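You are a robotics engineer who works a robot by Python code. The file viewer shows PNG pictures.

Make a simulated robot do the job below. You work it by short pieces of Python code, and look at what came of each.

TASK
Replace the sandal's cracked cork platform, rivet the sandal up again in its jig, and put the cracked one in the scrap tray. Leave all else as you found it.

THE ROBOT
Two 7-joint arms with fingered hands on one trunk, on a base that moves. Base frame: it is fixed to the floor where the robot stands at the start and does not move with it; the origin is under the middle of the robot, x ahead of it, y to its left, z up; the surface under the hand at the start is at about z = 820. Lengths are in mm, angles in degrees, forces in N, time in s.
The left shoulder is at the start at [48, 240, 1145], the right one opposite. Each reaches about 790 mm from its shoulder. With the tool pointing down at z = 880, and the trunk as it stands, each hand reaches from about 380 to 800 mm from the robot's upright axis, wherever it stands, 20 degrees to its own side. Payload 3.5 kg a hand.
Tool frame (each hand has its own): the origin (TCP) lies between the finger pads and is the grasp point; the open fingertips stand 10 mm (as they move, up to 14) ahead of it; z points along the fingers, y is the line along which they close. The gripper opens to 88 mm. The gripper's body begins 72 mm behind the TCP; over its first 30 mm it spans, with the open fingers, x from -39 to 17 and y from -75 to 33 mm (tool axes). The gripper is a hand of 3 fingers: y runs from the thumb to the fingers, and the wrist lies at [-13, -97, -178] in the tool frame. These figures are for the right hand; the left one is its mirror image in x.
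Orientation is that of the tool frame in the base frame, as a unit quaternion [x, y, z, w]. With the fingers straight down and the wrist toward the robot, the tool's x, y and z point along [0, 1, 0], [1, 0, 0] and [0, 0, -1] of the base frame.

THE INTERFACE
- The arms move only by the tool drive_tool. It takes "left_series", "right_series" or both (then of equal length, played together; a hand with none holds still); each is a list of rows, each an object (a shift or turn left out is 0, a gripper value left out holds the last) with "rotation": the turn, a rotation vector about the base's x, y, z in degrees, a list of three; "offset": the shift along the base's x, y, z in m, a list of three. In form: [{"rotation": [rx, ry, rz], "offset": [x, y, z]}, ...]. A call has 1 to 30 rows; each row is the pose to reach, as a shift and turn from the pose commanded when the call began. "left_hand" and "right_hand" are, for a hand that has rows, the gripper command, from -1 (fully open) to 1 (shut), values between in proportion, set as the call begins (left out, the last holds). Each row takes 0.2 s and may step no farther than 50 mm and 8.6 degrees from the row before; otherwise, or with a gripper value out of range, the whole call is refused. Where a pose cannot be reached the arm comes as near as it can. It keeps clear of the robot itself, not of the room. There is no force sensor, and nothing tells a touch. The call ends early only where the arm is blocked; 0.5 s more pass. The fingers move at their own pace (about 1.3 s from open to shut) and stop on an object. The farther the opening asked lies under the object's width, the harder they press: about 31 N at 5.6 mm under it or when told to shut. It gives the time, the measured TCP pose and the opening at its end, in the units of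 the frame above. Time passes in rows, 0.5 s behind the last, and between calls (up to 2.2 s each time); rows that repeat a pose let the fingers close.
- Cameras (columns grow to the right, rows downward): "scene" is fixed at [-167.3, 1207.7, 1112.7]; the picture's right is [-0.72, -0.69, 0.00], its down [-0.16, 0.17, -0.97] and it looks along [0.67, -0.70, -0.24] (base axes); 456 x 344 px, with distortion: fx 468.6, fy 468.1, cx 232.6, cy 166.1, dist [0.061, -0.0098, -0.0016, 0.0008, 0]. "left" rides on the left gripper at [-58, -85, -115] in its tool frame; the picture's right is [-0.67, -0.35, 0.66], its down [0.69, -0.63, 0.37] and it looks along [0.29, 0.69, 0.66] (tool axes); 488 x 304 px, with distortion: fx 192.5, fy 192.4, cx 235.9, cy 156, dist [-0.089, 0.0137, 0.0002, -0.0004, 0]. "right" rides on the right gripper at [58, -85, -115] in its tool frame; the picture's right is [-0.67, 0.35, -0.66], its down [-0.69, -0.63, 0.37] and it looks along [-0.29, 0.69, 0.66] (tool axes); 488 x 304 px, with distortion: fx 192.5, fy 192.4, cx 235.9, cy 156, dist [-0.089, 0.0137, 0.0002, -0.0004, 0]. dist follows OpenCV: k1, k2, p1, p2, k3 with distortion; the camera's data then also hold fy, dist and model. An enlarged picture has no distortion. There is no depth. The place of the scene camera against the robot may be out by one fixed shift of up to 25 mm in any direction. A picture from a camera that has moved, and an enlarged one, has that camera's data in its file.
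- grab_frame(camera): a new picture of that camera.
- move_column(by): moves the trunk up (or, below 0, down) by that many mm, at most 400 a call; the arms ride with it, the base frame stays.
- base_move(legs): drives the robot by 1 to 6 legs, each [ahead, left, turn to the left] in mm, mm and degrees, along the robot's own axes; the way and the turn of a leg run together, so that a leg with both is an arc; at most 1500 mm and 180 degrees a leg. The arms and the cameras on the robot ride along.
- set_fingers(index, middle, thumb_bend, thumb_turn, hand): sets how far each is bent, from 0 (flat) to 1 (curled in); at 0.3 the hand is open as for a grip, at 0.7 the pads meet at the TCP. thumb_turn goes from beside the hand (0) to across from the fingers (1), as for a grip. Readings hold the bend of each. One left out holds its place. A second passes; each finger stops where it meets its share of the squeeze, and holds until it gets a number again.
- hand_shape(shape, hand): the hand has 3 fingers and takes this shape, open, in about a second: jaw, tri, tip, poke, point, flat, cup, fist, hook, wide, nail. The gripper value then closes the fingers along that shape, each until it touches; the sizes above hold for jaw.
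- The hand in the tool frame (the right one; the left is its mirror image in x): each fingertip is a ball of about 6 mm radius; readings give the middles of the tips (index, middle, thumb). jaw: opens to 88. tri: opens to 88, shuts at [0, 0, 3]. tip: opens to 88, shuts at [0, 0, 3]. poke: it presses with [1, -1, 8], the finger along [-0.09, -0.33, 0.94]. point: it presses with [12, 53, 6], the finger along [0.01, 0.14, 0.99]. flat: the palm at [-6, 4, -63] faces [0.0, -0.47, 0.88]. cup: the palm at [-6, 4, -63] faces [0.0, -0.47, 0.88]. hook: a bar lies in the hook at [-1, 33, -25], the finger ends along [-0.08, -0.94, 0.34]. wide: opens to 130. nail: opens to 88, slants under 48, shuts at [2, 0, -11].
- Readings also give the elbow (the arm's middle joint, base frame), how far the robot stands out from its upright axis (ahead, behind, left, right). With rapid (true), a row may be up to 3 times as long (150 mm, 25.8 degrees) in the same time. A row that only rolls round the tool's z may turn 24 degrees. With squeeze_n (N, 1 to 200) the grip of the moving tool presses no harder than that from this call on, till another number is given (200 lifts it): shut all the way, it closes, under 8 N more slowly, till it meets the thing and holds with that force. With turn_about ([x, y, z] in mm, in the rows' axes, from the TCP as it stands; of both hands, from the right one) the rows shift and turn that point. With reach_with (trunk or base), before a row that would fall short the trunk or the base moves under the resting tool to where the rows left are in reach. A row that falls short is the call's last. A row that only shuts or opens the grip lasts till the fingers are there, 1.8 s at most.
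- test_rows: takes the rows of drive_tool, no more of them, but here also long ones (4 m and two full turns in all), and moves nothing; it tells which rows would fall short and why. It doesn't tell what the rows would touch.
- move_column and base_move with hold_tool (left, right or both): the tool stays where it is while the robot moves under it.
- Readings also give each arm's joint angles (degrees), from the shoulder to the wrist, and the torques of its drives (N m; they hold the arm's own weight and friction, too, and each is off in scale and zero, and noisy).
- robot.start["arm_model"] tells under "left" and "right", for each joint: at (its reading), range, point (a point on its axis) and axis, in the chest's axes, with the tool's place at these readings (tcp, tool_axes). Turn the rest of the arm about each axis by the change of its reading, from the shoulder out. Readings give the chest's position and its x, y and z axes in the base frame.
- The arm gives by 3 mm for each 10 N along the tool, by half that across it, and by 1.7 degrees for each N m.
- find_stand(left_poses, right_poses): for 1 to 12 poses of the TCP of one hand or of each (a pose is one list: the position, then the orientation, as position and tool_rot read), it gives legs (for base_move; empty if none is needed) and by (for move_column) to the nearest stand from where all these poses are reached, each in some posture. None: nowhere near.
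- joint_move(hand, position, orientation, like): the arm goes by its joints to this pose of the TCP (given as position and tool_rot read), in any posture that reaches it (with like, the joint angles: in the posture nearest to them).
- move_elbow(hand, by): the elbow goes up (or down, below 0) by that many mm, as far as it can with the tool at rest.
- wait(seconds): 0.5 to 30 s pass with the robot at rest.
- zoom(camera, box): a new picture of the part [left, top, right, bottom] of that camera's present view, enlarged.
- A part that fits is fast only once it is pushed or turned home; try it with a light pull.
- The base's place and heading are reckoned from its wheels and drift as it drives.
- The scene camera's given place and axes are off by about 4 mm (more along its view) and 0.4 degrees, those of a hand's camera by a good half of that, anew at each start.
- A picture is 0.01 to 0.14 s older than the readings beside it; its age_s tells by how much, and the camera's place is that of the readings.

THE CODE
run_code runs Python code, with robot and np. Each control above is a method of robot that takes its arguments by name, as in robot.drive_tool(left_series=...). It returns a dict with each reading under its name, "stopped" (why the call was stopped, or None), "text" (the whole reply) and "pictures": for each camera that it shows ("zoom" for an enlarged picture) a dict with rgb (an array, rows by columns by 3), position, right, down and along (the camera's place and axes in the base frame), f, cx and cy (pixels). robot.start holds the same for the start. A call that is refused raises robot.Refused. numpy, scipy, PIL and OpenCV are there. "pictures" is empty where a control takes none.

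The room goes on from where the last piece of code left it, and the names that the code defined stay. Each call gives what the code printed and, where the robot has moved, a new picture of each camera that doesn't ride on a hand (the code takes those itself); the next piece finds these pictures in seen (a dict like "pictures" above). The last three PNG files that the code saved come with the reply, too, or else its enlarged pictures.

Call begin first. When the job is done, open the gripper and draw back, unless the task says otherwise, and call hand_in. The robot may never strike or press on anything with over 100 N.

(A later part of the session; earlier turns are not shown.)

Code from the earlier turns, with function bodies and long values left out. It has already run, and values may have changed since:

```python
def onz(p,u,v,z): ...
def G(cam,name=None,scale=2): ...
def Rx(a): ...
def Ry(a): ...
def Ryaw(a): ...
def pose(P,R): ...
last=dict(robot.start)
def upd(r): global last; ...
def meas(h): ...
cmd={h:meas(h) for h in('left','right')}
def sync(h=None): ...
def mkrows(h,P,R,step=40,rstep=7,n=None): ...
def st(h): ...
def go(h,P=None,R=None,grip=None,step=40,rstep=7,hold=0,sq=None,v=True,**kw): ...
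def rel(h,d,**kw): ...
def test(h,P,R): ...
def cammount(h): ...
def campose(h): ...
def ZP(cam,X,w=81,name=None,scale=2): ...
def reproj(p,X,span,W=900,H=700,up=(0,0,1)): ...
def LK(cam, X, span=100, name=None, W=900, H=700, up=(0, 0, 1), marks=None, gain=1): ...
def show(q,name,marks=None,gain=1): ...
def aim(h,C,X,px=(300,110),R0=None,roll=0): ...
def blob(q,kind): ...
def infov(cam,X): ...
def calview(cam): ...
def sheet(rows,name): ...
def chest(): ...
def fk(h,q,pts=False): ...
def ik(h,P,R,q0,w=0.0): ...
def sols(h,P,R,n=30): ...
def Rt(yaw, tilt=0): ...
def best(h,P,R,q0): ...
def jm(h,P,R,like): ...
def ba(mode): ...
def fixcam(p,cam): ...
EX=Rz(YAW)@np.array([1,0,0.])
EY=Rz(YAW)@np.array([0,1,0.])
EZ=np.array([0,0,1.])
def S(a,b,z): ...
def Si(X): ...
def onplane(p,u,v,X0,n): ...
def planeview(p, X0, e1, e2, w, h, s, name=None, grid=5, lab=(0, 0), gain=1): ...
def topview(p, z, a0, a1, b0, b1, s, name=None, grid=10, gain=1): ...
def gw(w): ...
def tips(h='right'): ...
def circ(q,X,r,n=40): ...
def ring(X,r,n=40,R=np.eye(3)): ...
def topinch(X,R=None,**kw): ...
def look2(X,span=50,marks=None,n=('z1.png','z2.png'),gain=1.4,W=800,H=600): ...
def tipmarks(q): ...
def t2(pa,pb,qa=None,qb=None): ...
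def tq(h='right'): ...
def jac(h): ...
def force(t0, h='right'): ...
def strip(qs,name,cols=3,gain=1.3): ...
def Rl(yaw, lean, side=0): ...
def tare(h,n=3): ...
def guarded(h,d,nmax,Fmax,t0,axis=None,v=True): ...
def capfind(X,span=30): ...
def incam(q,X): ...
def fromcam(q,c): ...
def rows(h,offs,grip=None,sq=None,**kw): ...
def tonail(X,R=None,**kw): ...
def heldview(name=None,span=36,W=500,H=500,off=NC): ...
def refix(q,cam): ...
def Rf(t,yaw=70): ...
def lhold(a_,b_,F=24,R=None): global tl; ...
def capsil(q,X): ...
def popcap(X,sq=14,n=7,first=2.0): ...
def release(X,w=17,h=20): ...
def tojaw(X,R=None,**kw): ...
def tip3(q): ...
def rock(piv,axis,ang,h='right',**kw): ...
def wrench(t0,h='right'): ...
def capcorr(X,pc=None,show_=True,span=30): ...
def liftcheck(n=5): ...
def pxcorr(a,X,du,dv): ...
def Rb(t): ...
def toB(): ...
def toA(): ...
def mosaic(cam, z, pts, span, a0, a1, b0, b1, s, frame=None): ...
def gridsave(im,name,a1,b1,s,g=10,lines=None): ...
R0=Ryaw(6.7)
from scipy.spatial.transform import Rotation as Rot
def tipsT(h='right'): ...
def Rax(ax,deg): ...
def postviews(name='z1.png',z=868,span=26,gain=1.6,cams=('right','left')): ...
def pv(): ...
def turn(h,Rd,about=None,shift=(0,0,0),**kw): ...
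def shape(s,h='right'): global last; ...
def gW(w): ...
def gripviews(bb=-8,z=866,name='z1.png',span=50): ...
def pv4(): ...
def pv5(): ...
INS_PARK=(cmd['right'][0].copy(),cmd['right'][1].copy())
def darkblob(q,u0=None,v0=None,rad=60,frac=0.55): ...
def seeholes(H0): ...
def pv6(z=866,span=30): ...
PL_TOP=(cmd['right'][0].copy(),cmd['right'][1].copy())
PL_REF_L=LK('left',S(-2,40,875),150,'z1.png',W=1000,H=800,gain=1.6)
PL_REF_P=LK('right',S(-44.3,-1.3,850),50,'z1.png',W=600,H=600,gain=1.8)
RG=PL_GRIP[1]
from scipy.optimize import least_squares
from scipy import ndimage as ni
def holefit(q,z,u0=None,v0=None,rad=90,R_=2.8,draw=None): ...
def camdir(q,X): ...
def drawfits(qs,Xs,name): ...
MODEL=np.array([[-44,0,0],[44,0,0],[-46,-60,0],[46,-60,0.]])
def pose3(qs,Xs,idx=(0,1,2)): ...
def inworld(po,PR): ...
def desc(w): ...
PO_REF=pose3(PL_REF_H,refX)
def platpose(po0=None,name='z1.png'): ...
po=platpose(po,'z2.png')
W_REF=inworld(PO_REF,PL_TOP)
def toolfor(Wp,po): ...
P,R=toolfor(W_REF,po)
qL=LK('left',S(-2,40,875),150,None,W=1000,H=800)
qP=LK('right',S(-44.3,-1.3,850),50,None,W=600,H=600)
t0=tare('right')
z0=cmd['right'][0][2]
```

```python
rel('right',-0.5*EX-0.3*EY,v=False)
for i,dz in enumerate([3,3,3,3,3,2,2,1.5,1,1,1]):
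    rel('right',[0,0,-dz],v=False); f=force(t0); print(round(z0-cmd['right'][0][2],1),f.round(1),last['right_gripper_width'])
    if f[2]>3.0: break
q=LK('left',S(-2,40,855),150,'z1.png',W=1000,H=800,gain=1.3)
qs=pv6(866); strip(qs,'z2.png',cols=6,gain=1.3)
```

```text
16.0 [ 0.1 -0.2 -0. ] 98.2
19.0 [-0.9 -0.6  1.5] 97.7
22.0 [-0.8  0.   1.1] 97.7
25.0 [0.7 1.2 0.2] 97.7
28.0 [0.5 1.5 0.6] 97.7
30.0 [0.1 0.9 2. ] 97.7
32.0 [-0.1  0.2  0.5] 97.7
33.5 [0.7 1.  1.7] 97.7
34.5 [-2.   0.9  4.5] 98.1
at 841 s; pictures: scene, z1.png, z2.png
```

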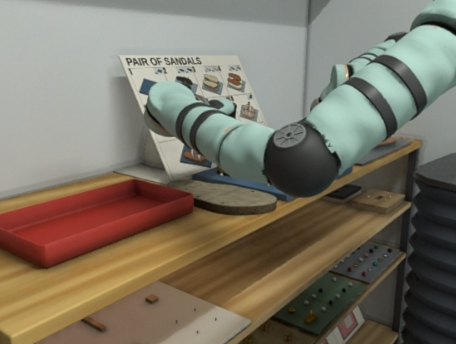

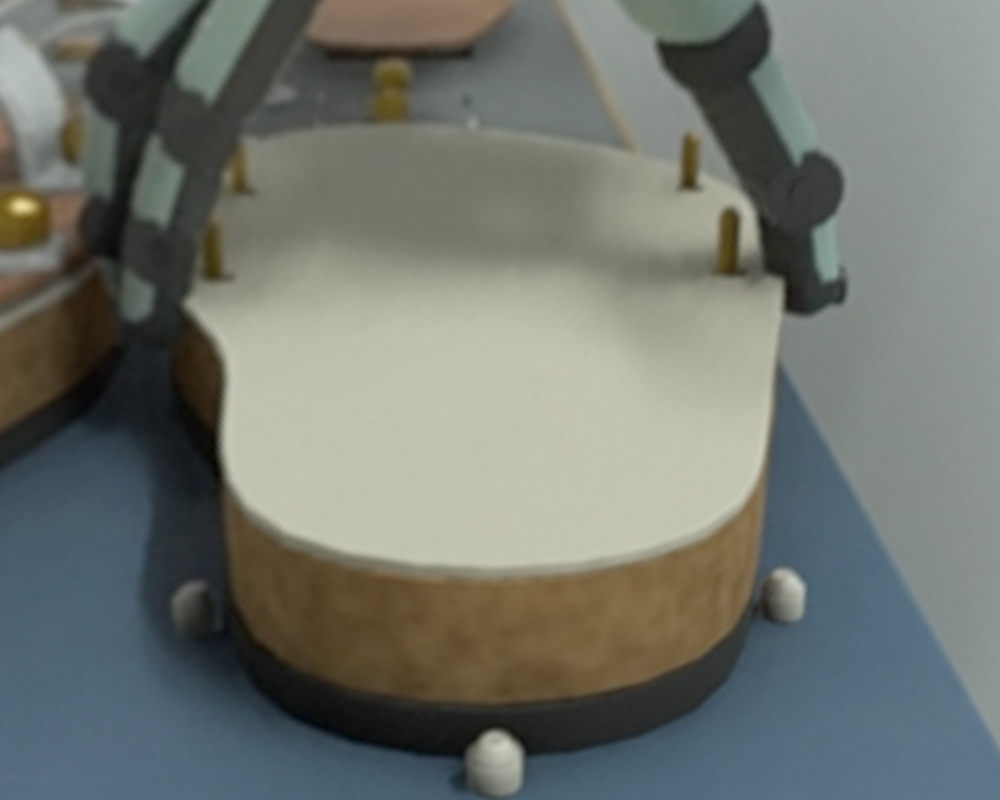

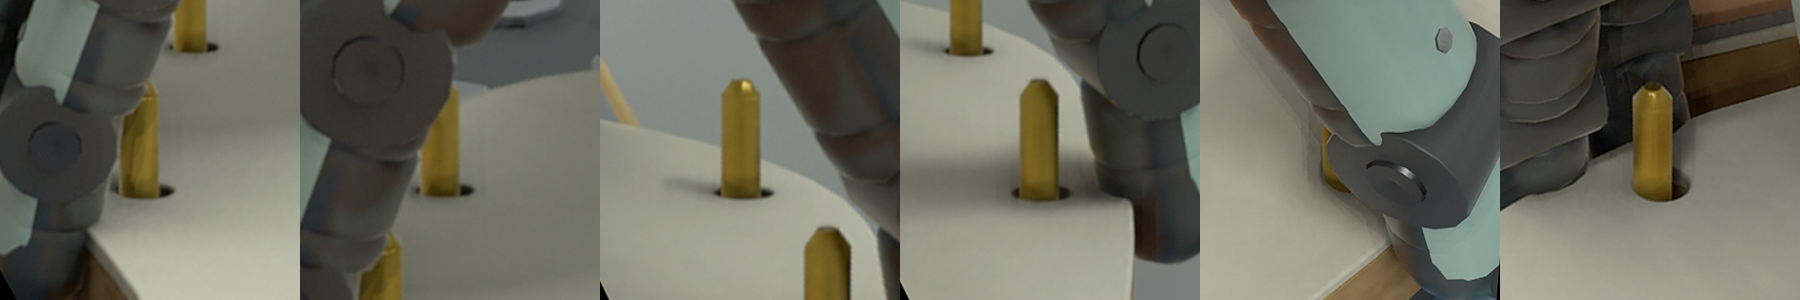

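```python
rel('right',[0,0,0.8],v=False)
go('right',grip=1,sq=3,hold=2,v=False)
rel('right',-1.8*EX,v=False)
go('right',grip=gW(107.5),sq=6,hold=3); print(force(t0).round(1))
for dz in [3,4,8]:
    rel('right',[0,0,dz],v=False); print(force(t0).round(1))
rel('right',[0,0,45],step=20)
qs=pv6(866); strip(qs,'z2.png',cols=6,gain=1.3)
q=LK('left',S(-2,40,855),150,'z1.png',W=1000,H=800,gain=1.3)
```

```text
right P=[430.8 386.9 855.8] dP=[-0.36  0.08 -1.07] dR=[-0.03 -0.12  0.13] w=107.0
[-0.  -0.5  1.2]
[ 0.3 -0.1  0.6]
[ 0.5 -0.3  0.4]
[ 0.8  0.5 -0.7]
right P=[431.9 387.3 919.5] dP=[0.74 0.48 2.63] dR=[-0.03 -0.12  0.13] w=106.8
at 847 s; pictures: scene, z2.png, z1.png
```

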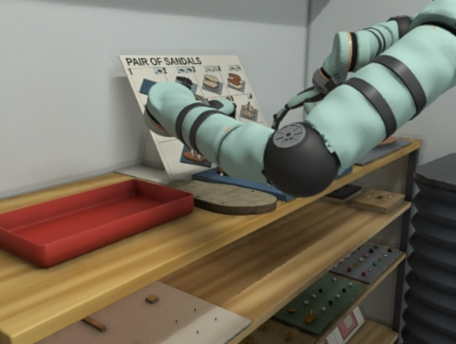

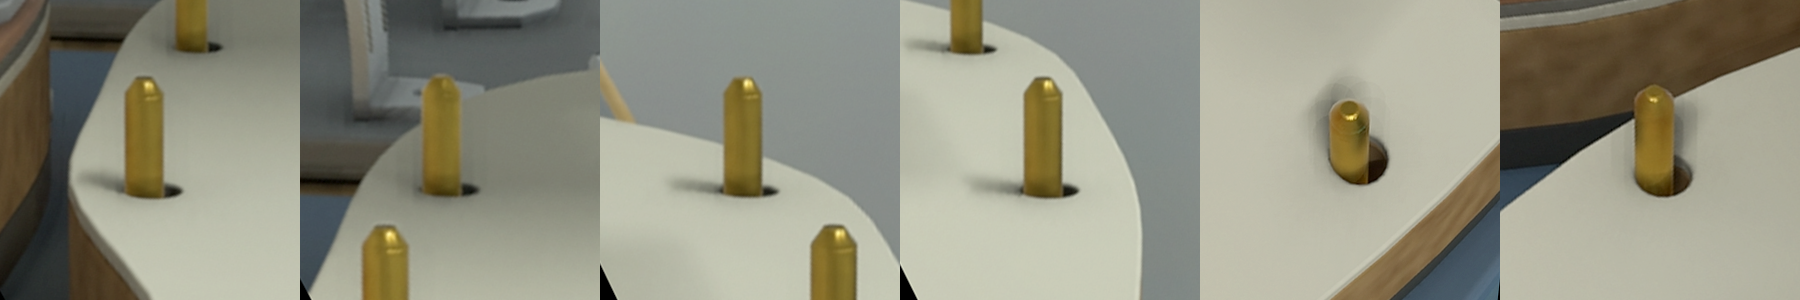

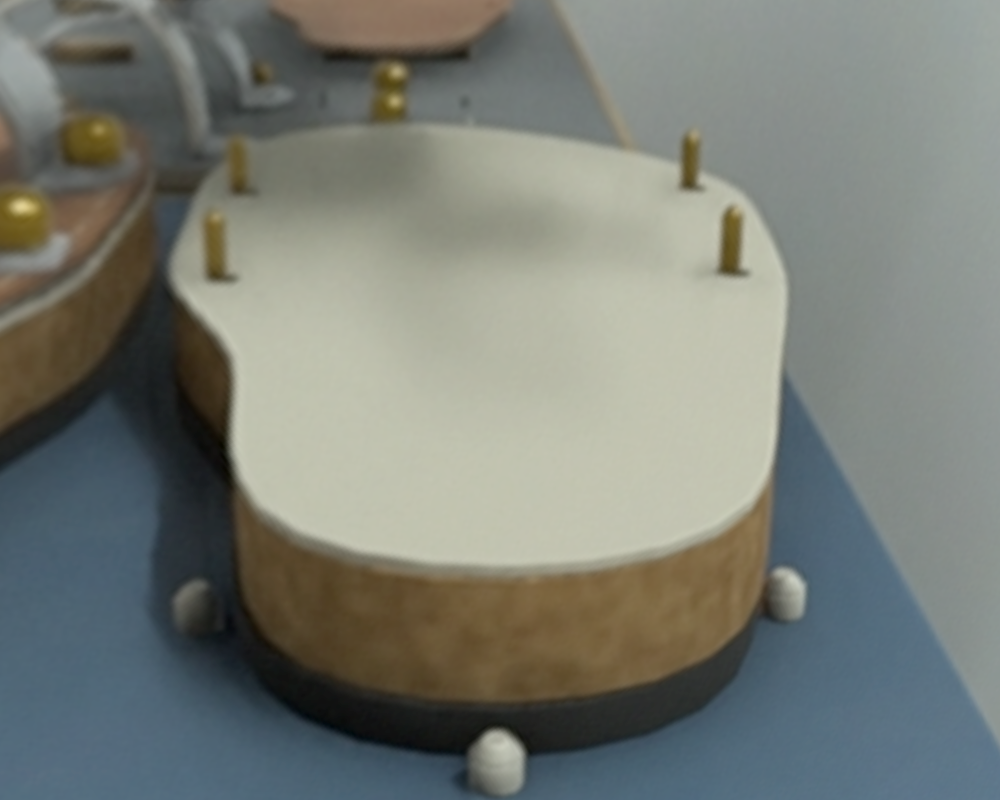

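```python
go('right',S(0,-200,925),RG,grip=gW(113),sq=8,step=35,v=False)
go('right',np.array([495,0,920.]),RG,step=35,v=False)
go('right',INS_PARK[0]+[0,0,50],RG,step=30,v=False); print(last['right_elbow'])
go('right',INS_PARK[0]+[0,0,16],RG,step=20); print(last['right_elbow'])
def holefit(q,z,u0=None,v0=None,rad=90,R_=2.8,thr=0.62,redmin=0.06):
    rgb=q['rgb'].astype(float); g=ni.gaussian_filter(rgb.mean(2),1.0); H,W=g.shape
    u0=W/2 if u0 is None else u0; v0=H/2 if v0 is None else v0
    yy,xx=np.mgrid[:H,:W]; m=(xx-u0)**2+(yy-v0)**2<rad**2
    sm=ni.gaussian_filter(rgb,(1.5,1.5,0)); red=(sm[...,0]-sm[...,2])/(sm.sum(2)+10)
    bg=np.percentile(g[m],70); bgred=np.percentile(red[m],60)
    dark=(g<thr*bg)&m&(red>redmin)
    lab,n=ni.label(ni.binary_opening(dark,iterations=2))
    if n==0: return None
    k=1+np.argmax([(lab==i+1).sum() for i in range(n)]); mm=ni.binary_fill_holes(lab==k)
    cu,cv=xx[mm].mean(),yy[mm].mean()
    pts=[]
    for an in np.radians(np.arange(-12,193,5)):
        rr=np.arange(0,70,0.25); us=cu+rr*np.cos(an); vs=cv+rr*np.sin(an)
        prof=ni.map_coordinates(g,[vs,us],order=1); ins=ni.map_coordinates(mm.astype(float),[vs,us],order=1)
        j=np.argmax(ins<0.5)
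        if j<8 or j+36>=len(rr): continue
        lo=prof[max(j-20,0)]; hi=prof[j+32]
        if hi<0.75*bg: continue
        if redmin<0 and ni.map_coordinates(red,[[vs[j+32]],[us[j+32]]],order=1)[0]<0.6*bgred: continue
        seg=prof[max(j-20,0):j+32]; t=(lo+hi)/2; jj=np.argmax(seg>t)+max(j-20,0)
        pts.append((us[jj],vs[jj]))
    P=np.array([onz(q,u,v,z)[:2] for u,v in pts])
    f=least_squares(lambda c: np.linalg.norm(P-c,axis=1)-R_,onz(q,cu,cv,z)[:2],loss='soft_l1',f_scale=0.05)
    f2=least_squares(lambda c: np.linalg.norm(P-c[:2],axis=1)-c[2],[*f.x,R_],loss='soft_l1',f_scale=0.05)
    q['_pts']=pts; q['_r']=f2.x[2]
    return np.array([*f.x,z])
O=INS_PARK[0]+np.array([0,0,4.0])
Hs=[O+m[0]*EX+m[1]*EY for m in MODEL[:3]]
cur=[LK('right',h_,30,None,W=400,H=400) for h_ in Hs]
curX=[holefit(q,h_[2],rad=100,redmin=-1) for q,h_ in zip(cur,Hs)]
drawfits(cur,curX,'z1.png')
po=pose3(cur,curX); w=inworld(po,cmd['right']); print('insole',w[0].round(2),desc(w),[round(q['_r'],2) for q in cur])
```

```text
[175.7, -233.2, 1180.2]
right P=[511.8 -89.1 852. ] dP=[ 1.8 -2.1 -0.6] dR=[-0.09  0.15  0.01] w=112.1
[184.2, -230.6, 1164.5]
insole [510.54 -88.65 840.1 ] (array([  22.6 , -481.28,  840.1 ]), array([-0.01, -0.4 ,  0.14])) [np.float64(2.88), np.float64(2.9), np.float64(2.87)]
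at 853 s; pictures: scene, z1.png
```

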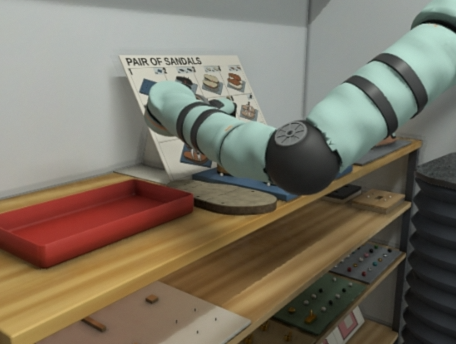

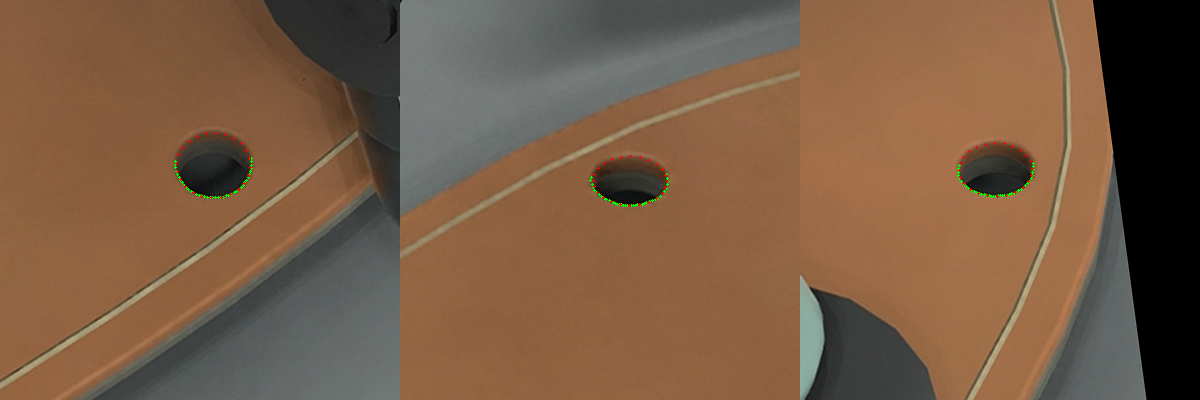

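```python
RG2=Rax(EZ,4)@Rax(EY,-0.3)@R0
Pg=w[0]-RG2@np.array([0.5,0.5,-5.0]); print(Pg.round(1))
go('right',Pg+[0,0,8],RG2,grip=gW(111),sq=8,v=False)
t0=tare('right')
for dz in [4,0]:
    go('right',Pg+[0,0,dz],RG2,v=False); print(force(t0).round(1))
go('right',grip=1,sq=8,hold=6,v=False)
go('right',grip=1,sq=13,hold=3); print(force(t0).round(1),last['right_fingertips'])
def platpose(po0=None,name='z1.png',redmin=-1,thr=0.62):
    po0=PO_REF if po0 is None else po0
    w0=inworld(po0,meas('right'))
    Hs=[w0[0]+w0[1]@m for m in MODEL[:3]]
    qs=[LK('right',h_,30,None,W=400,H=400) for h_ in Hs]
    Xs=[holefit(q,h_[2],u0=u0,rad=rr,redmin=redmin,thr=thr) for q,h_,rr,u0 in zip(qs,Hs,(60,55,120),(180,200,200))]
    drawfits(qs,Xs,name)
    po=pose3(qs,Xs)
    d=po[0]-PO_REF[0]; dr=np.degrees(Rot.from_matrix(po[1]@PO_REF[1].T).as_rotvec())
    print('in tool vs ref',d.round(2),dr.round(2),'radii',[round(q['_r'],2) for q in qs],'world',desc(inworld(po,cmd['right'])))
    return po
po=(np.array([0.5,0.5,-5.0]),RG2.T@w[1])
rel('right',[0,0,6],step=3); print(force(t0).round(1),last['right_fingertips'])
q=LK('left',np.array([510,-85,845.]),160,'z2.png',W=1000,H=500,gain=1.6)
po=platpose(po,'z1.png')
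```

```text
[510.2 -89.2 835.1]
[ 0.5  0.1 -0.3]
[ 0.5  0.2 -0.2]
right P=[509.8 -88.1 835.3] dP=[-0.37  1.13  0.21] dR=[-0.26 -0.13  0.17] w=102.0
[1.6 1.1 2.2] [[5.7, 55.7, -1.0], [-9.2, 56.3, -0.5], [-0.3, -57.6, -4.0]]
right P=[509.6 -88.9 841.5] dP=[-0.57  0.33  0.41] dR=[-0.19 -0.04  0.01] w=101.9
[ 0.8  0.1 -1.3] [[5.0, 55.3, -1.3], [-9.2, 56.3, -0.5], [-0.3, -57.6, -4.0]]
in tool vs ref [ 4.1  -3.37 -5.85] [-2.59  2.47 -1.3 ] radii [np.float64(2.83), np.float64(11.66), np.float64(2.8)] world (array([  20.  , -479.86,  851.22]), array([ 3.38, -2.32,  0.88]))
at 859 s; pictures: scene, z2.png, z1.png
```

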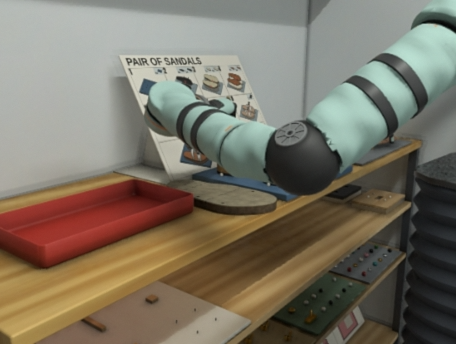

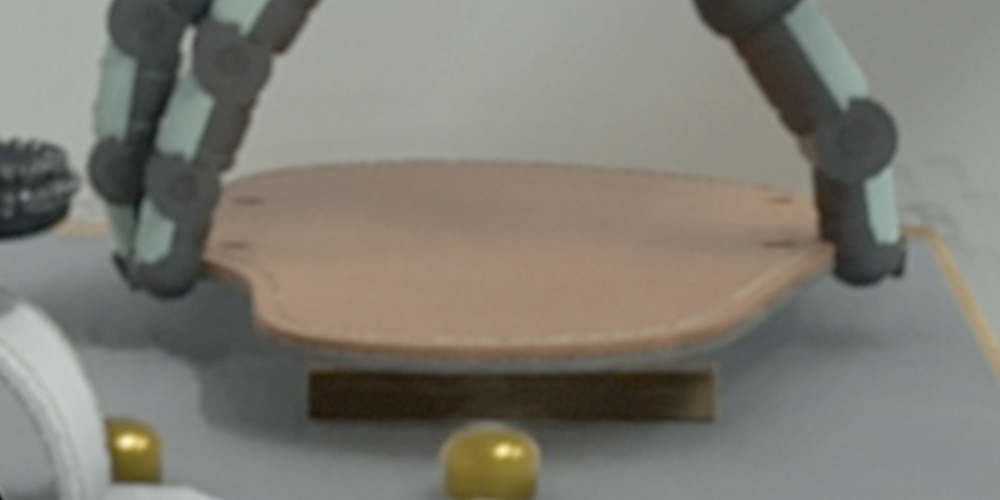

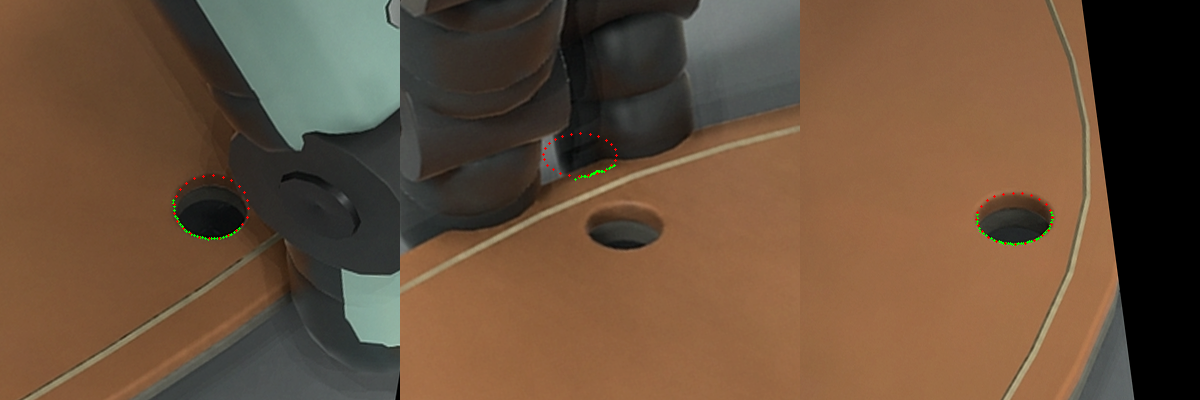

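```python
def platpose(po0=None,name='z1.png',redmin=-1,thr=0.62):
    w0=inworld(po0,meas('right'))
    Hs=[w0[0]+w0[1]@m for m in MODEL[:3]]
    qs=[LK('right',h_,30,None,W=400,H=400) for h_ in Hs]
    Xs=[holefit(q,h_[2],u0=u0,v0=v0,rad=rr,redmin=redmin,thr=thr) for q,h_,rr,u0,v0 in zip(qs,Hs,(65,62,120),(180,210,200),(215,245,200))]
    drawfits(qs,Xs,name)
    po=pose3(qs,Xs)
    d=po[0]-PO_REF[0]; dr=np.degrees(Rot.from_matrix(po[1]@PO_REF[1].T).as_rotvec())
    print('in tool vs ref',d.round(2),dr.round(2),'radii',[round(q['_r'],2) for q in qs],'world',desc(inworld(po,cmd['right'])))
    return po
po=platpose((np.array([0.5,0.5,-5.0]),RG2.T@w[1]),'z1.png')
```

```text
in tool vs ref [ 0.4  -1.24  1.82] [ 0.03 -0.2  -0.15] radii [np.float64(2.83), np.float64(2.87), np.float64(2.8)] world (array([  22.42, -483.4 ,  843.56]), array([ 0.53,  0.08, -0.3 ]))
at 859 s; pictures: z1.png
```

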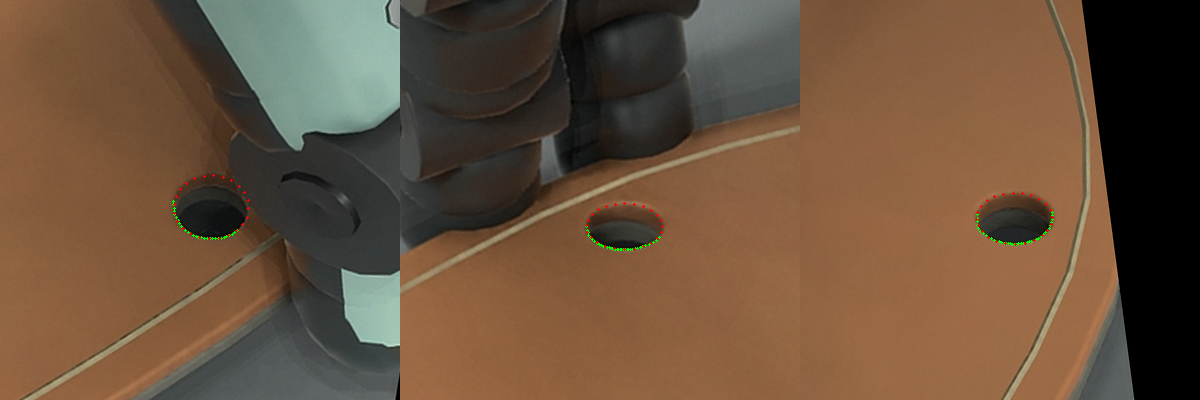

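```python
go('right',Pg+[0,0,2.0],RG2,step=3,v=False); print(force(t0).round(1))
go('right',grip=1,sq=3,hold=1,v=False)
go('right',grip=gW(111),sq=6,hold=3,v=False)
Pg2=Pg+np.array([0,0,-1.8])-2.0*EY
go('right',Pg2,RG2,v=False); print(force(t0).round(1))
go('right',grip=1,sq=8,hold=6,v=False)
go('right',grip=1,sq=13,hold=3); print(force(t0).round(1),last['right_fingertips'])
rel('right',[0,0,8],step=3); print(force(t0).round(1),last['right_fingertips'])
q=LK('left',np.array([510,-85,845.]),160,'z2.png',W=1000,H=500,gain=1.6)
po=platpose((po[0]+[0,0,-1.5],po[1]),'z1.png')
```

```text
[-0.5 -0.2 -0.1]
[ 0.2 -0.   0.6]
right P=[510.2 -90.7 834. ] dP=[-0.2   0.52  0.71] dR=[-0.28  0.03  0.01] w=102.7
[2.7 1.3 1.5] [[5.3, 55.3, -0.3], [-10.5, 56.8, -1.0], [0.1, -58.5, -2.7]]
right P=[509.7 -90.4 841.2] dP=[-0.7   0.82 -0.09] dR=[-0.35 -0.06  0.01] w=102.6
[ 0.8 -0.2 -1.4] [[5.0, 53.5, -0.7], [-9.8, 56.0, -1.2], [-1.1, -59.3, -3.3]]
in tool vs ref [  7.87  -9.87 -12.76] [6.58 6.35 3.67] radii [np.float64(2.86), np.float64(3.05), np.float64(33919.2)] world (array([  13.21, -478.56,  858.29]), array([ 6.6 ,  7.08, -4.13]))
at 866 s; pictures: scene, z2.png, z1.png
```

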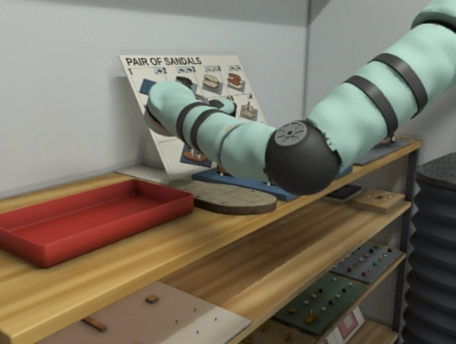

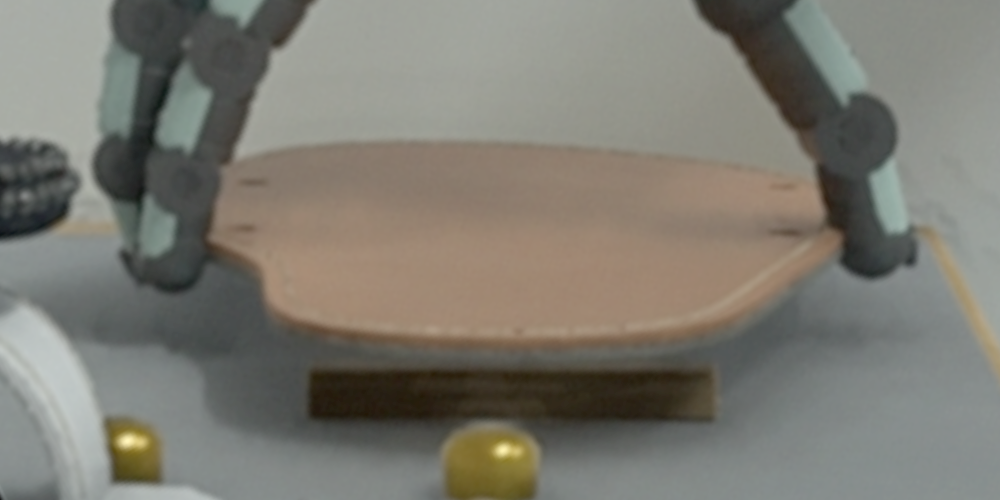

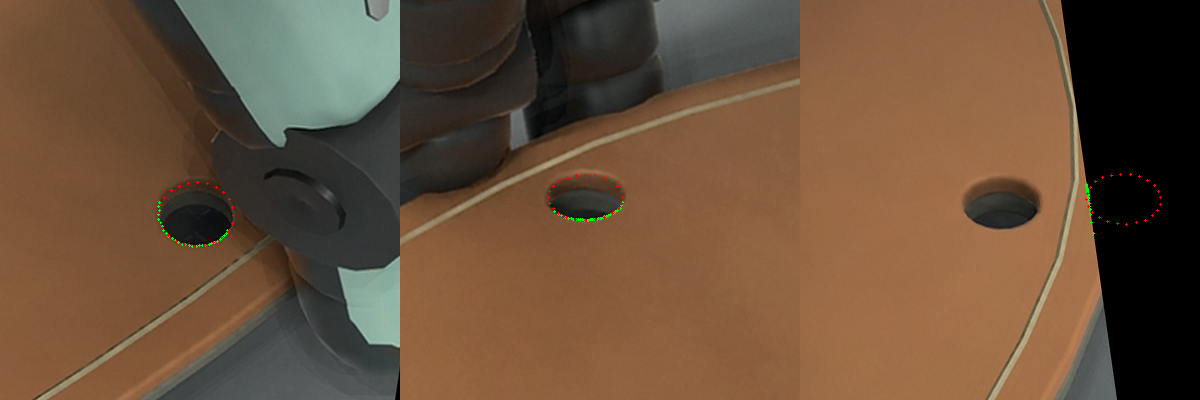

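```python
_hf=holefit
def holefit2(q,z,**kw):
    rgb=q['rgb'].astype(float); g=ni.gaussian_filter(rgb.mean(2),1.5); H,W=g.shape
    bg=np.percentile(g[H//4:3*H//4,W//4:3*W//4],75)
    valid=ni.binary_erosion(rgb.sum(2)>0,iterations=3)
    best=None
    for thr in (0.62,0.5,0.4):
        lab,n=ni.label(ni.binary_opening((g<thr*bg)&valid,iterations=4))
        for i in range(1,n+1):
            ys,xs=np.nonzero(lab==i)
            if 350<len(xs)<4500 and np.ptp(xs)<90 and np.ptp(ys)<75 and np.ptp(xs)>35:
                d=np.hypot(xs.mean()-W/2,ys.mean()-H/2)
                if best is None or d<best[0]: best=(d,xs.mean(),ys.mean())
        if best is not None and best[0]<90: break
    if best is None: best=(0,W/2-15,H/2+15)
    return _hf(q,z,u0=best[1],v0=best[2]+6,rad=47,**kw)
def platpose(po0=None,name='z1.png',redmin=-1,thr=0.62):
    w0=inworld(po0,meas('right'))
    Hs=[w0[0]+w0[1]@m for m in MODEL[:3]]
    qs=[LK('right',h_,30,None,W=400,H=400) for h_ in Hs]
    Xs=[holefit2(q,h_[2],redmin=redmin,thr=thr) for q,h_ in zip(qs,Hs)]
    drawfits(qs,Xs,name)
    po=pose3(qs,Xs)
    d=po[0]-PO_REF[0]; dr=np.degrees(Rot.from_matrix(po[1]@PO_REF[1].T).as_rotvec())
    print('in tool vs ref',d.round(2),dr.round(2),'radii',[round(q['_r'],2) for q in qs],'world',desc(inworld(po,cmd['right'])))
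    return po
po0=(np.array([-0.5,-0.5,-4.0]),RG2.T@w[1])
po=platpose(po0,'z2.png')
go('right',Pg2+[0,0,2.0],RG2,step=3,v=False); print(force(t0).round(1))
go('right',grip=1,sq=3,hold=1,v=False)
go('right',grip=gW(113),sq=6,hold=3,v=False)
po=platpose(po,'z2.png'); w2=inworld(po,cmd['right'])
Pg3=w2[0]-RG2@np.array([1.0,2.2,0]); Pg3[2]=Pg2[2]-0.2; print(Pg3-Pg2)
go('right',Pg3,RG2,v=False); print(force(t0).round(1))
go('right',grip=1,sq=8,hold=6,v=False)
go('right',grip=1,sq=13,hold=3); print(force(t0).round(1),last['right_fingertips'])
rel('right',[0,0,8],step=3); print(force(t0).round(1),last['right_fingertips'])
q=LK('left',np.array([510,-85,845.]),160,'z2.png',W=1000,H=500,gain=1.6)
po=platpose((np.array([-0.5,1,-4.0]),RG2.T@w[1]),'z1.png')
```

```text
in tool vs ref [ 1.4  -2.32  0.19] [-0.47 -0.68 -0.36] radii [np.float64(2.75), np.float64(2.88), np.float64(2.88)] world (array([  21.26, -484.49,  845.39]), array([ 0.09, -0.45, -0.09]))
[ 0.8 -0.  -1.2]
in tool vs ref [ 1.72 -1.44  0.78] [-0.2  -0.5  -0.05] radii [np.float64(2.82), np.float64(2.91), np.float64(2.85)] world (array([  22.12, -484.1 ,  838.81]), array([ 0.25, -0.17, -0.4 ]))
[-1.98 -1.68 -0.2 ]
[ 1.2  0.1 -0.8]
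right P=[508.4 -93.2 834.7] dP=[-0.02 -0.3   1.61] dR=[-0.19 -0.04  0.01] w=103.2
[2.9 0.9 1.2] [[5.9, 55.4, -0.7], [-9.5, 58.4, -0.6], [0.4, -58.5, -3.3]]
right P=[507.5 -91.6 840.1] dP=[-0.92  1.3  -0.99] dR=[-0.11  0.05  0.01] w=102.6
[ 0.3 -0.1 -0.7] [[5.9, 55.4, -0.7], [-9.6, 57.0, -0.6], [0.4, -58.5, -3.3]]
in tool vs ref [ 1.95 -1.24  0.08] [-0.11 -0.39 -0.67] radii [np.float64(2.83), np.float64(2.89), np.float64(2.91)] world (array([  20.13, -485.29,  845.3 ]), array([ 0.34, -0.06,  0.22]))
at 874 s; pictures: scene, z2.png, z1.png
```

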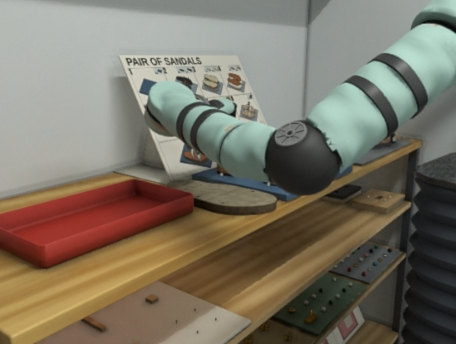

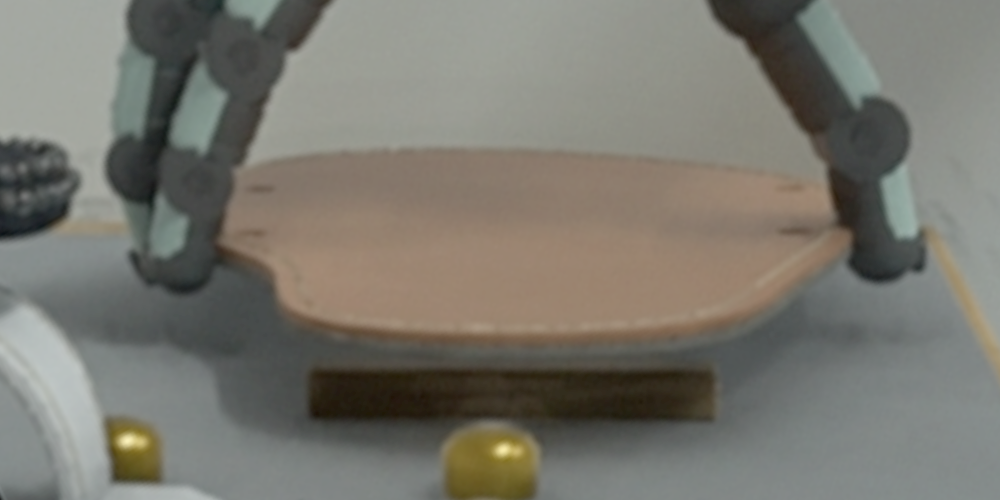

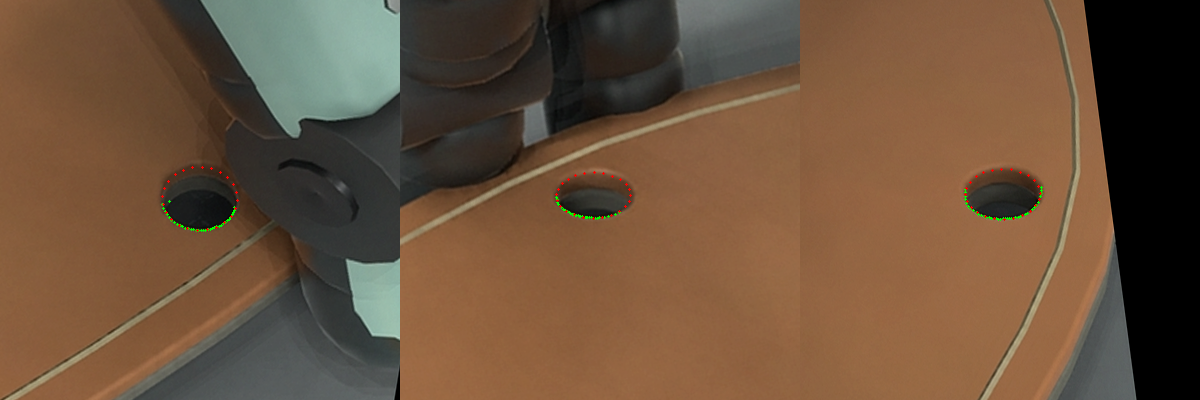

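```python
P=cmd['right'][0].copy(); P[2]=890
go('right',P,step=10,v=False)
go('right',np.array([480,60,892.]),step=12); print(last['right_elbow'])
po=platpose(po,'z2.png')
if abs(po[0][2]-PO_REF[0][2])<1.6:
    go('right',S(0,-170,892),step=12,v=False)
    go('right',S(0,-3,890),step=12); print(last['right_elbow'])
    po=platpose(po,'z1.png')
q=LK('left',S(-2,20,875),170,'z2.png',W=1000,H=700,gain=1.3)
```

```text
right P=[479.1  59.  892. ] dP=[-0.9 -1.   0. ] dR=[-0.19 -0.04  0.01] w=100.9
[236.1, -205.3, 1153.0]
in tool vs ref [  6.9   -9.14 -17.4 ] [-2.96 12.85 -7.13] radii [np.float64(3.82), np.float64(0.4), np.float64(2.86)] world (array([   1.43, -325.75,  913.64]), array([13.72, -1.9 ,  6.77]))
at 878 s; pictures: scene, z2.png
```

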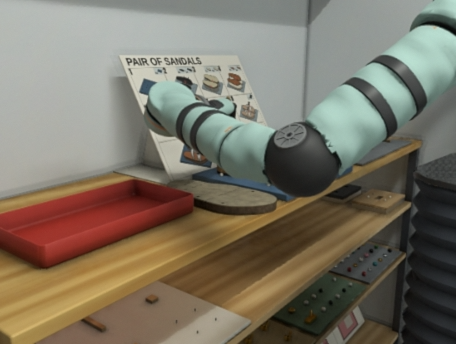

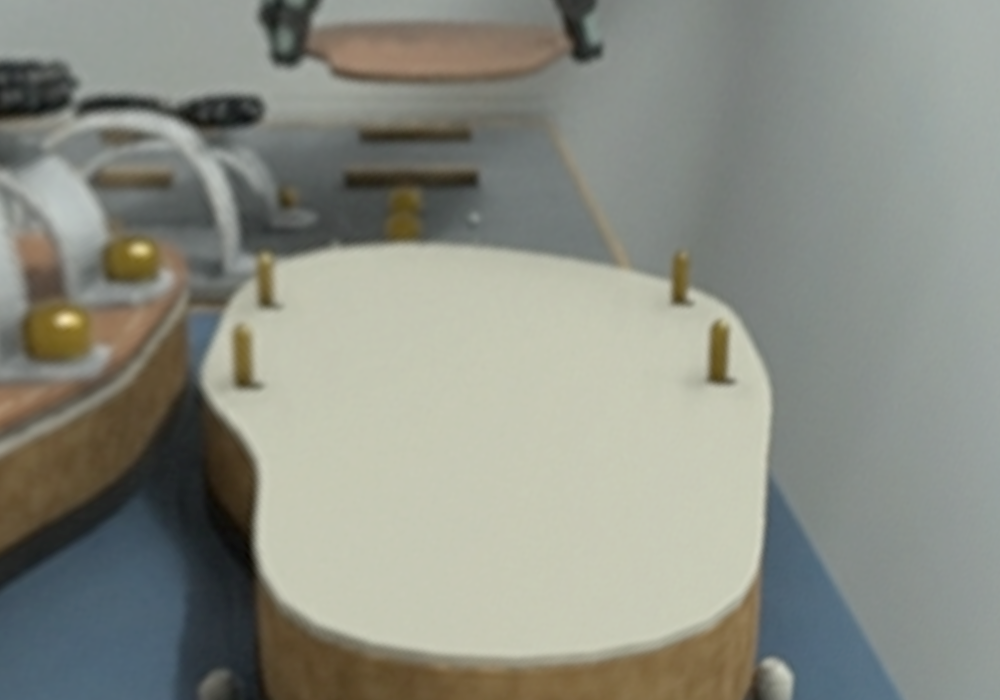

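```python
po0=(PO_REF[0]+[1.95,-1.24,0.3],PO_REF[1])
w0=inworld(po0,meas('right')); Hs=[w0[0]+w0[1]@m for m in MODEL[:3]]
qs=[LK('right',h_,30,None,W=400,H=400) for h_ in Hs]
strip(qs,'z1.png',cols=3,gain=1.3)
q=LK('left',cmd['right'][0],150,'z2.png',W=1000,H=400,gain=1.5)
print(last['right_fingertips'])
```

```text
[[4.5, 54.6, -1.1], [-10.5, 57.7, -0.5], [0.4, -58.5, -3.3]]
at 878 s; pictures: z1.png, z2.png
```

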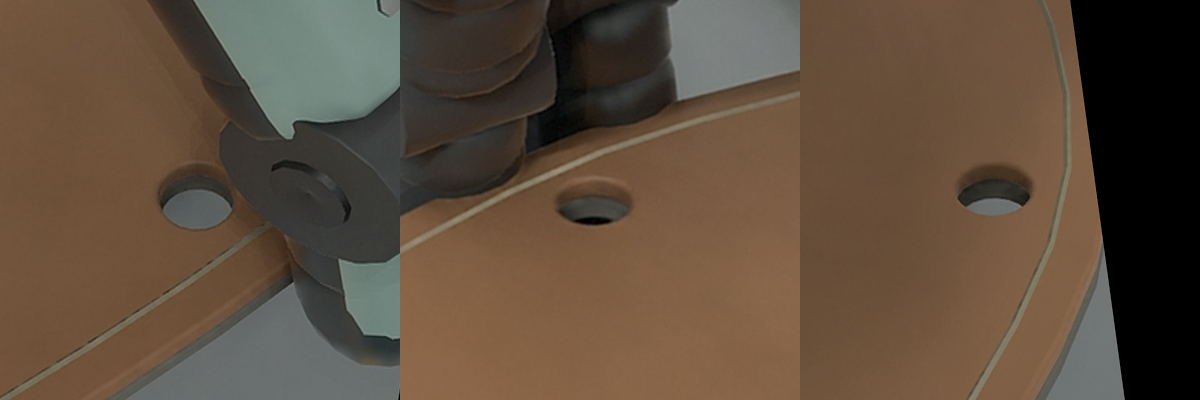

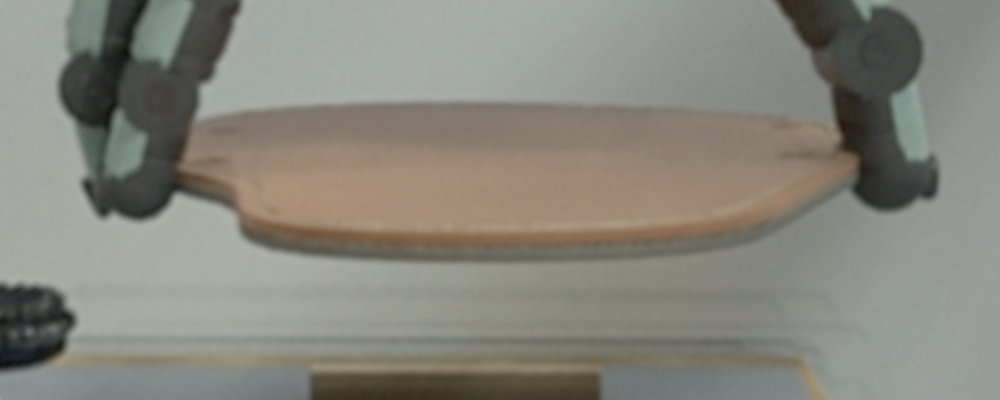

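```python
def chroma(q):
    rgb=q['rgb'].astype(float); c=np.clip((rgb[...,0]-rgb[...,2])*2+10,1,255); c[rgb.sum(2)==0]=0
    q2=dict(q); q2['rgb']=np.dstack([c*1.0,c*0.8,c*0.3]); return q2
def inspose(po0,name='z1.png'):
    w0=inworld(po0,meas('right'))
    Hs=[w0[0]+w0[1]@m for m in MODEL[:3]]
    qs=[LK('right',h_,30,None,W=400,H=400) for h_ in Hs]
    Xs=[]
    for q,h_ in zip(qs,Hs):
        c=chroma(q); Xs.append(holefit2(c,h_[2],redmin=0.0,thr=0.62)); q['_pts']=c['_pts']; q['_r']=c['_r']
    drawfits(qs,Xs,name)
    po=pose3(qs,Xs)
    d=po[0]-PO_REF[0]; dr=np.degrees(Rot.from_matrix(po[1]@PO_REF[1].T).as_rotvec())
    print('in tool vs ref',d.round(2),dr.round(2),'radii',[round(q['_r'],2) for q in qs],'world',desc(inworld(po,cmd['right'])))
    return po
po=inspose(po0,'z2.png')
go('right',S(0,-170,892),step=12,v=False)
go('right',S(0,-3,888),step=12); print(last['right_elbow'])
po=inspose(po0,'z1.png')
q=LK('left',S(-2,20,875),170,'z3.png',W=1000,H=700,gain=1.3)
```

```text
in tool vs ref [ 1.5  -1.06  0.81] [ 0.32 -0.64 -0.23] radii [np.float64(2.85), np.float64(2.92), np.float64(2.89)] world (array([   9.96, -330.56,  895.48]), array([ 0.06,  0.34, -0.23]))
right P=[431.  384.9 887.5] dP=[-1.29  1.17 -0.5 ] dR=[ 0.14 -0.01  0.01] w=101.5
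[364.2, 69.3, 1092.5]
in tool vs ref [ 1.32 -0.91  1.11] [ 0.16 -3.14 -0.44] radii [np.float64(2.82), np.float64(2.85), np.float64(2.93)] world (array([  0.52,  -3.65, 891.18]), array([-2.42, -0.01, -0.02]))
at 885 s; pictures: scene, z2.png, z1.png, z3.png
```

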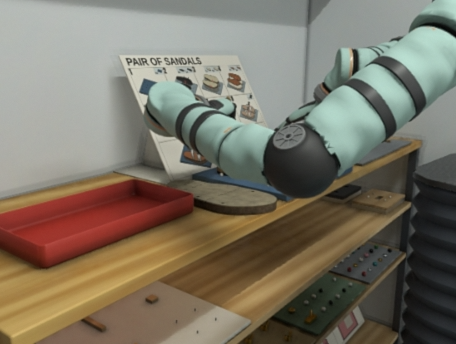

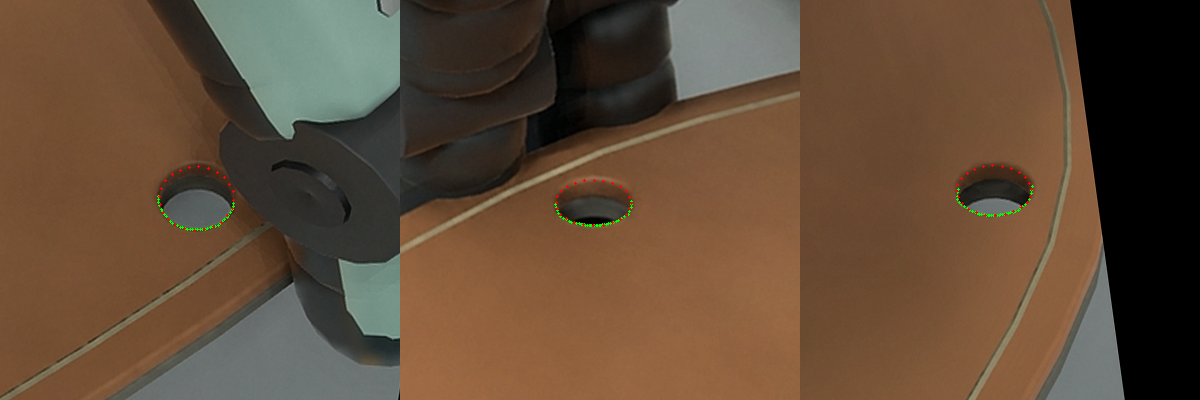

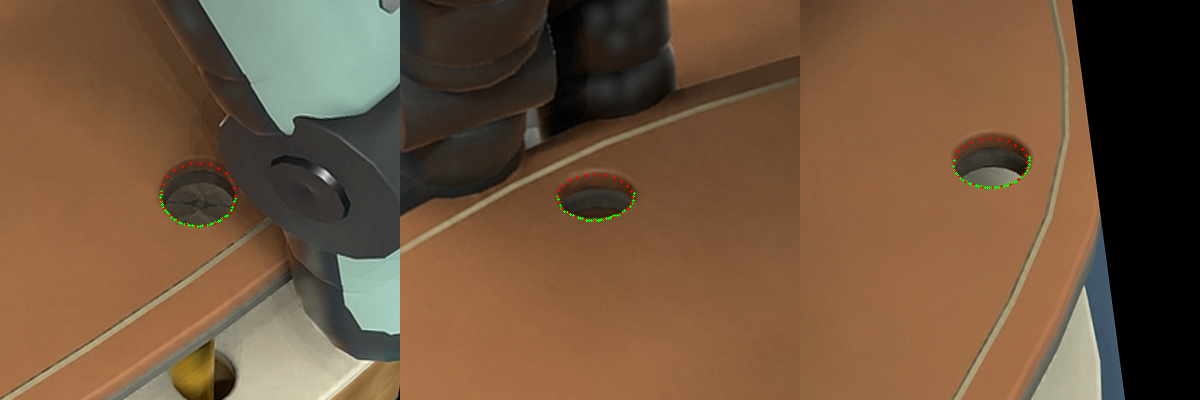

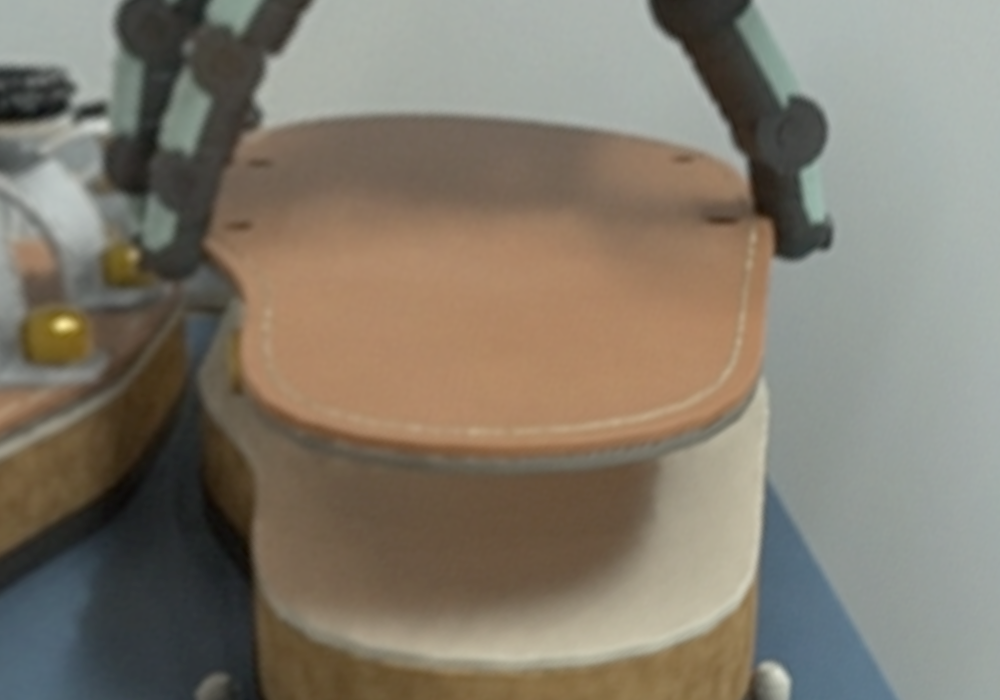

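```python
WI=(W_REF[0]-0.45*EX,W_REF[1]); WI[0][2]=878.0
P,R=toolfor(WI,po)
go('right',P+[0,0,6],R,step=5,v=False)
po=inspose(po,'z1.png'); P,R=toolfor(WI,po)
go('right',P,R,step=5)
po=inspose(po,'z1.png')
qs=pv6(874); strip(qs,'z2.png',cols=6,gain=1.4)
```

```text
in tool vs ref [ 1.29 -0.95  1.09] [ 0.15 -3.23 -0.43] radii [np.float64(2.86), np.float64(2.9), np.float64(2.88)] world (array([  0.72,  -2.8 , 884.02]), array([-0.39, -0.05, -0.47]))
right P=[433.4 385.4 874.6] dP=[ 0.95  0.6  -0.23] dR=[-0.28 -0.07 -0.15] w=102.3
in tool vs ref [ 2.11 -0.71  0.25] [ 0.95 -0.8   0.71] radii [np.float64(2.04), np.float64(2.89), np.float64(2.84)] world (array([  0.94,  -1.96, 878.87]), array([ 2.07,  0.95, -1.55]))
at 887 s; pictures: scene, z1.png, z2.png
```

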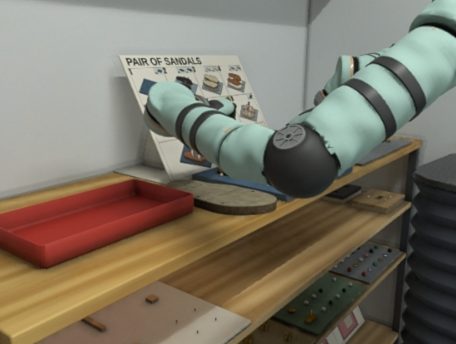

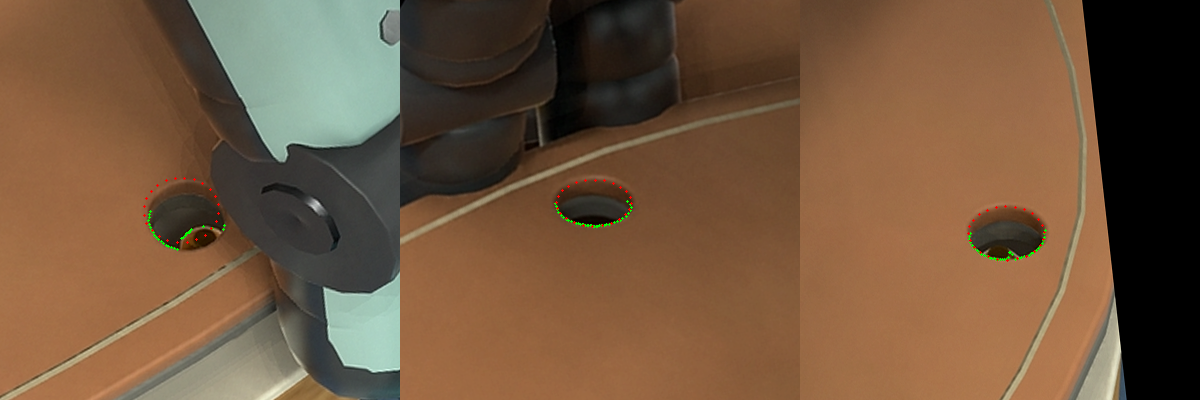

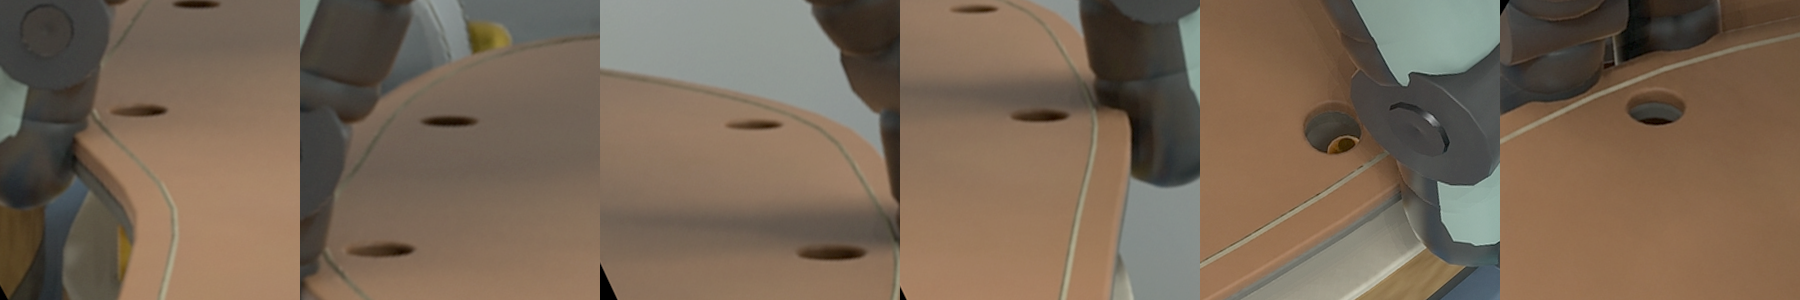

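```python
rel('right',[0,0,1.5],v=False)
turn('right',Rax(EX,-0.8)@Rax(EZ,1.2),S(0,-1,878),-0.45*EX-0.2*EY,v=False)
t0=tare('right')
qs=pv6(874)
for dz in [1.5,1.5,1.5]:
    rel('right',[0,0,-dz],v=False); f=force(t0); print(f.round(1),last['right_gripper_width'])
    if f[2]>1.8: break
qs+=pv6(874); strip(qs,'z2.png',cols=6,gain=1.4)
```

```text
[-0.1  0.2  0.8] 101.8
[-0.5 -0.1  0.7] 101.8
[ 0.1 -0.   0. ] 101.8
at 891 s; pictures: scene, z2.png
```

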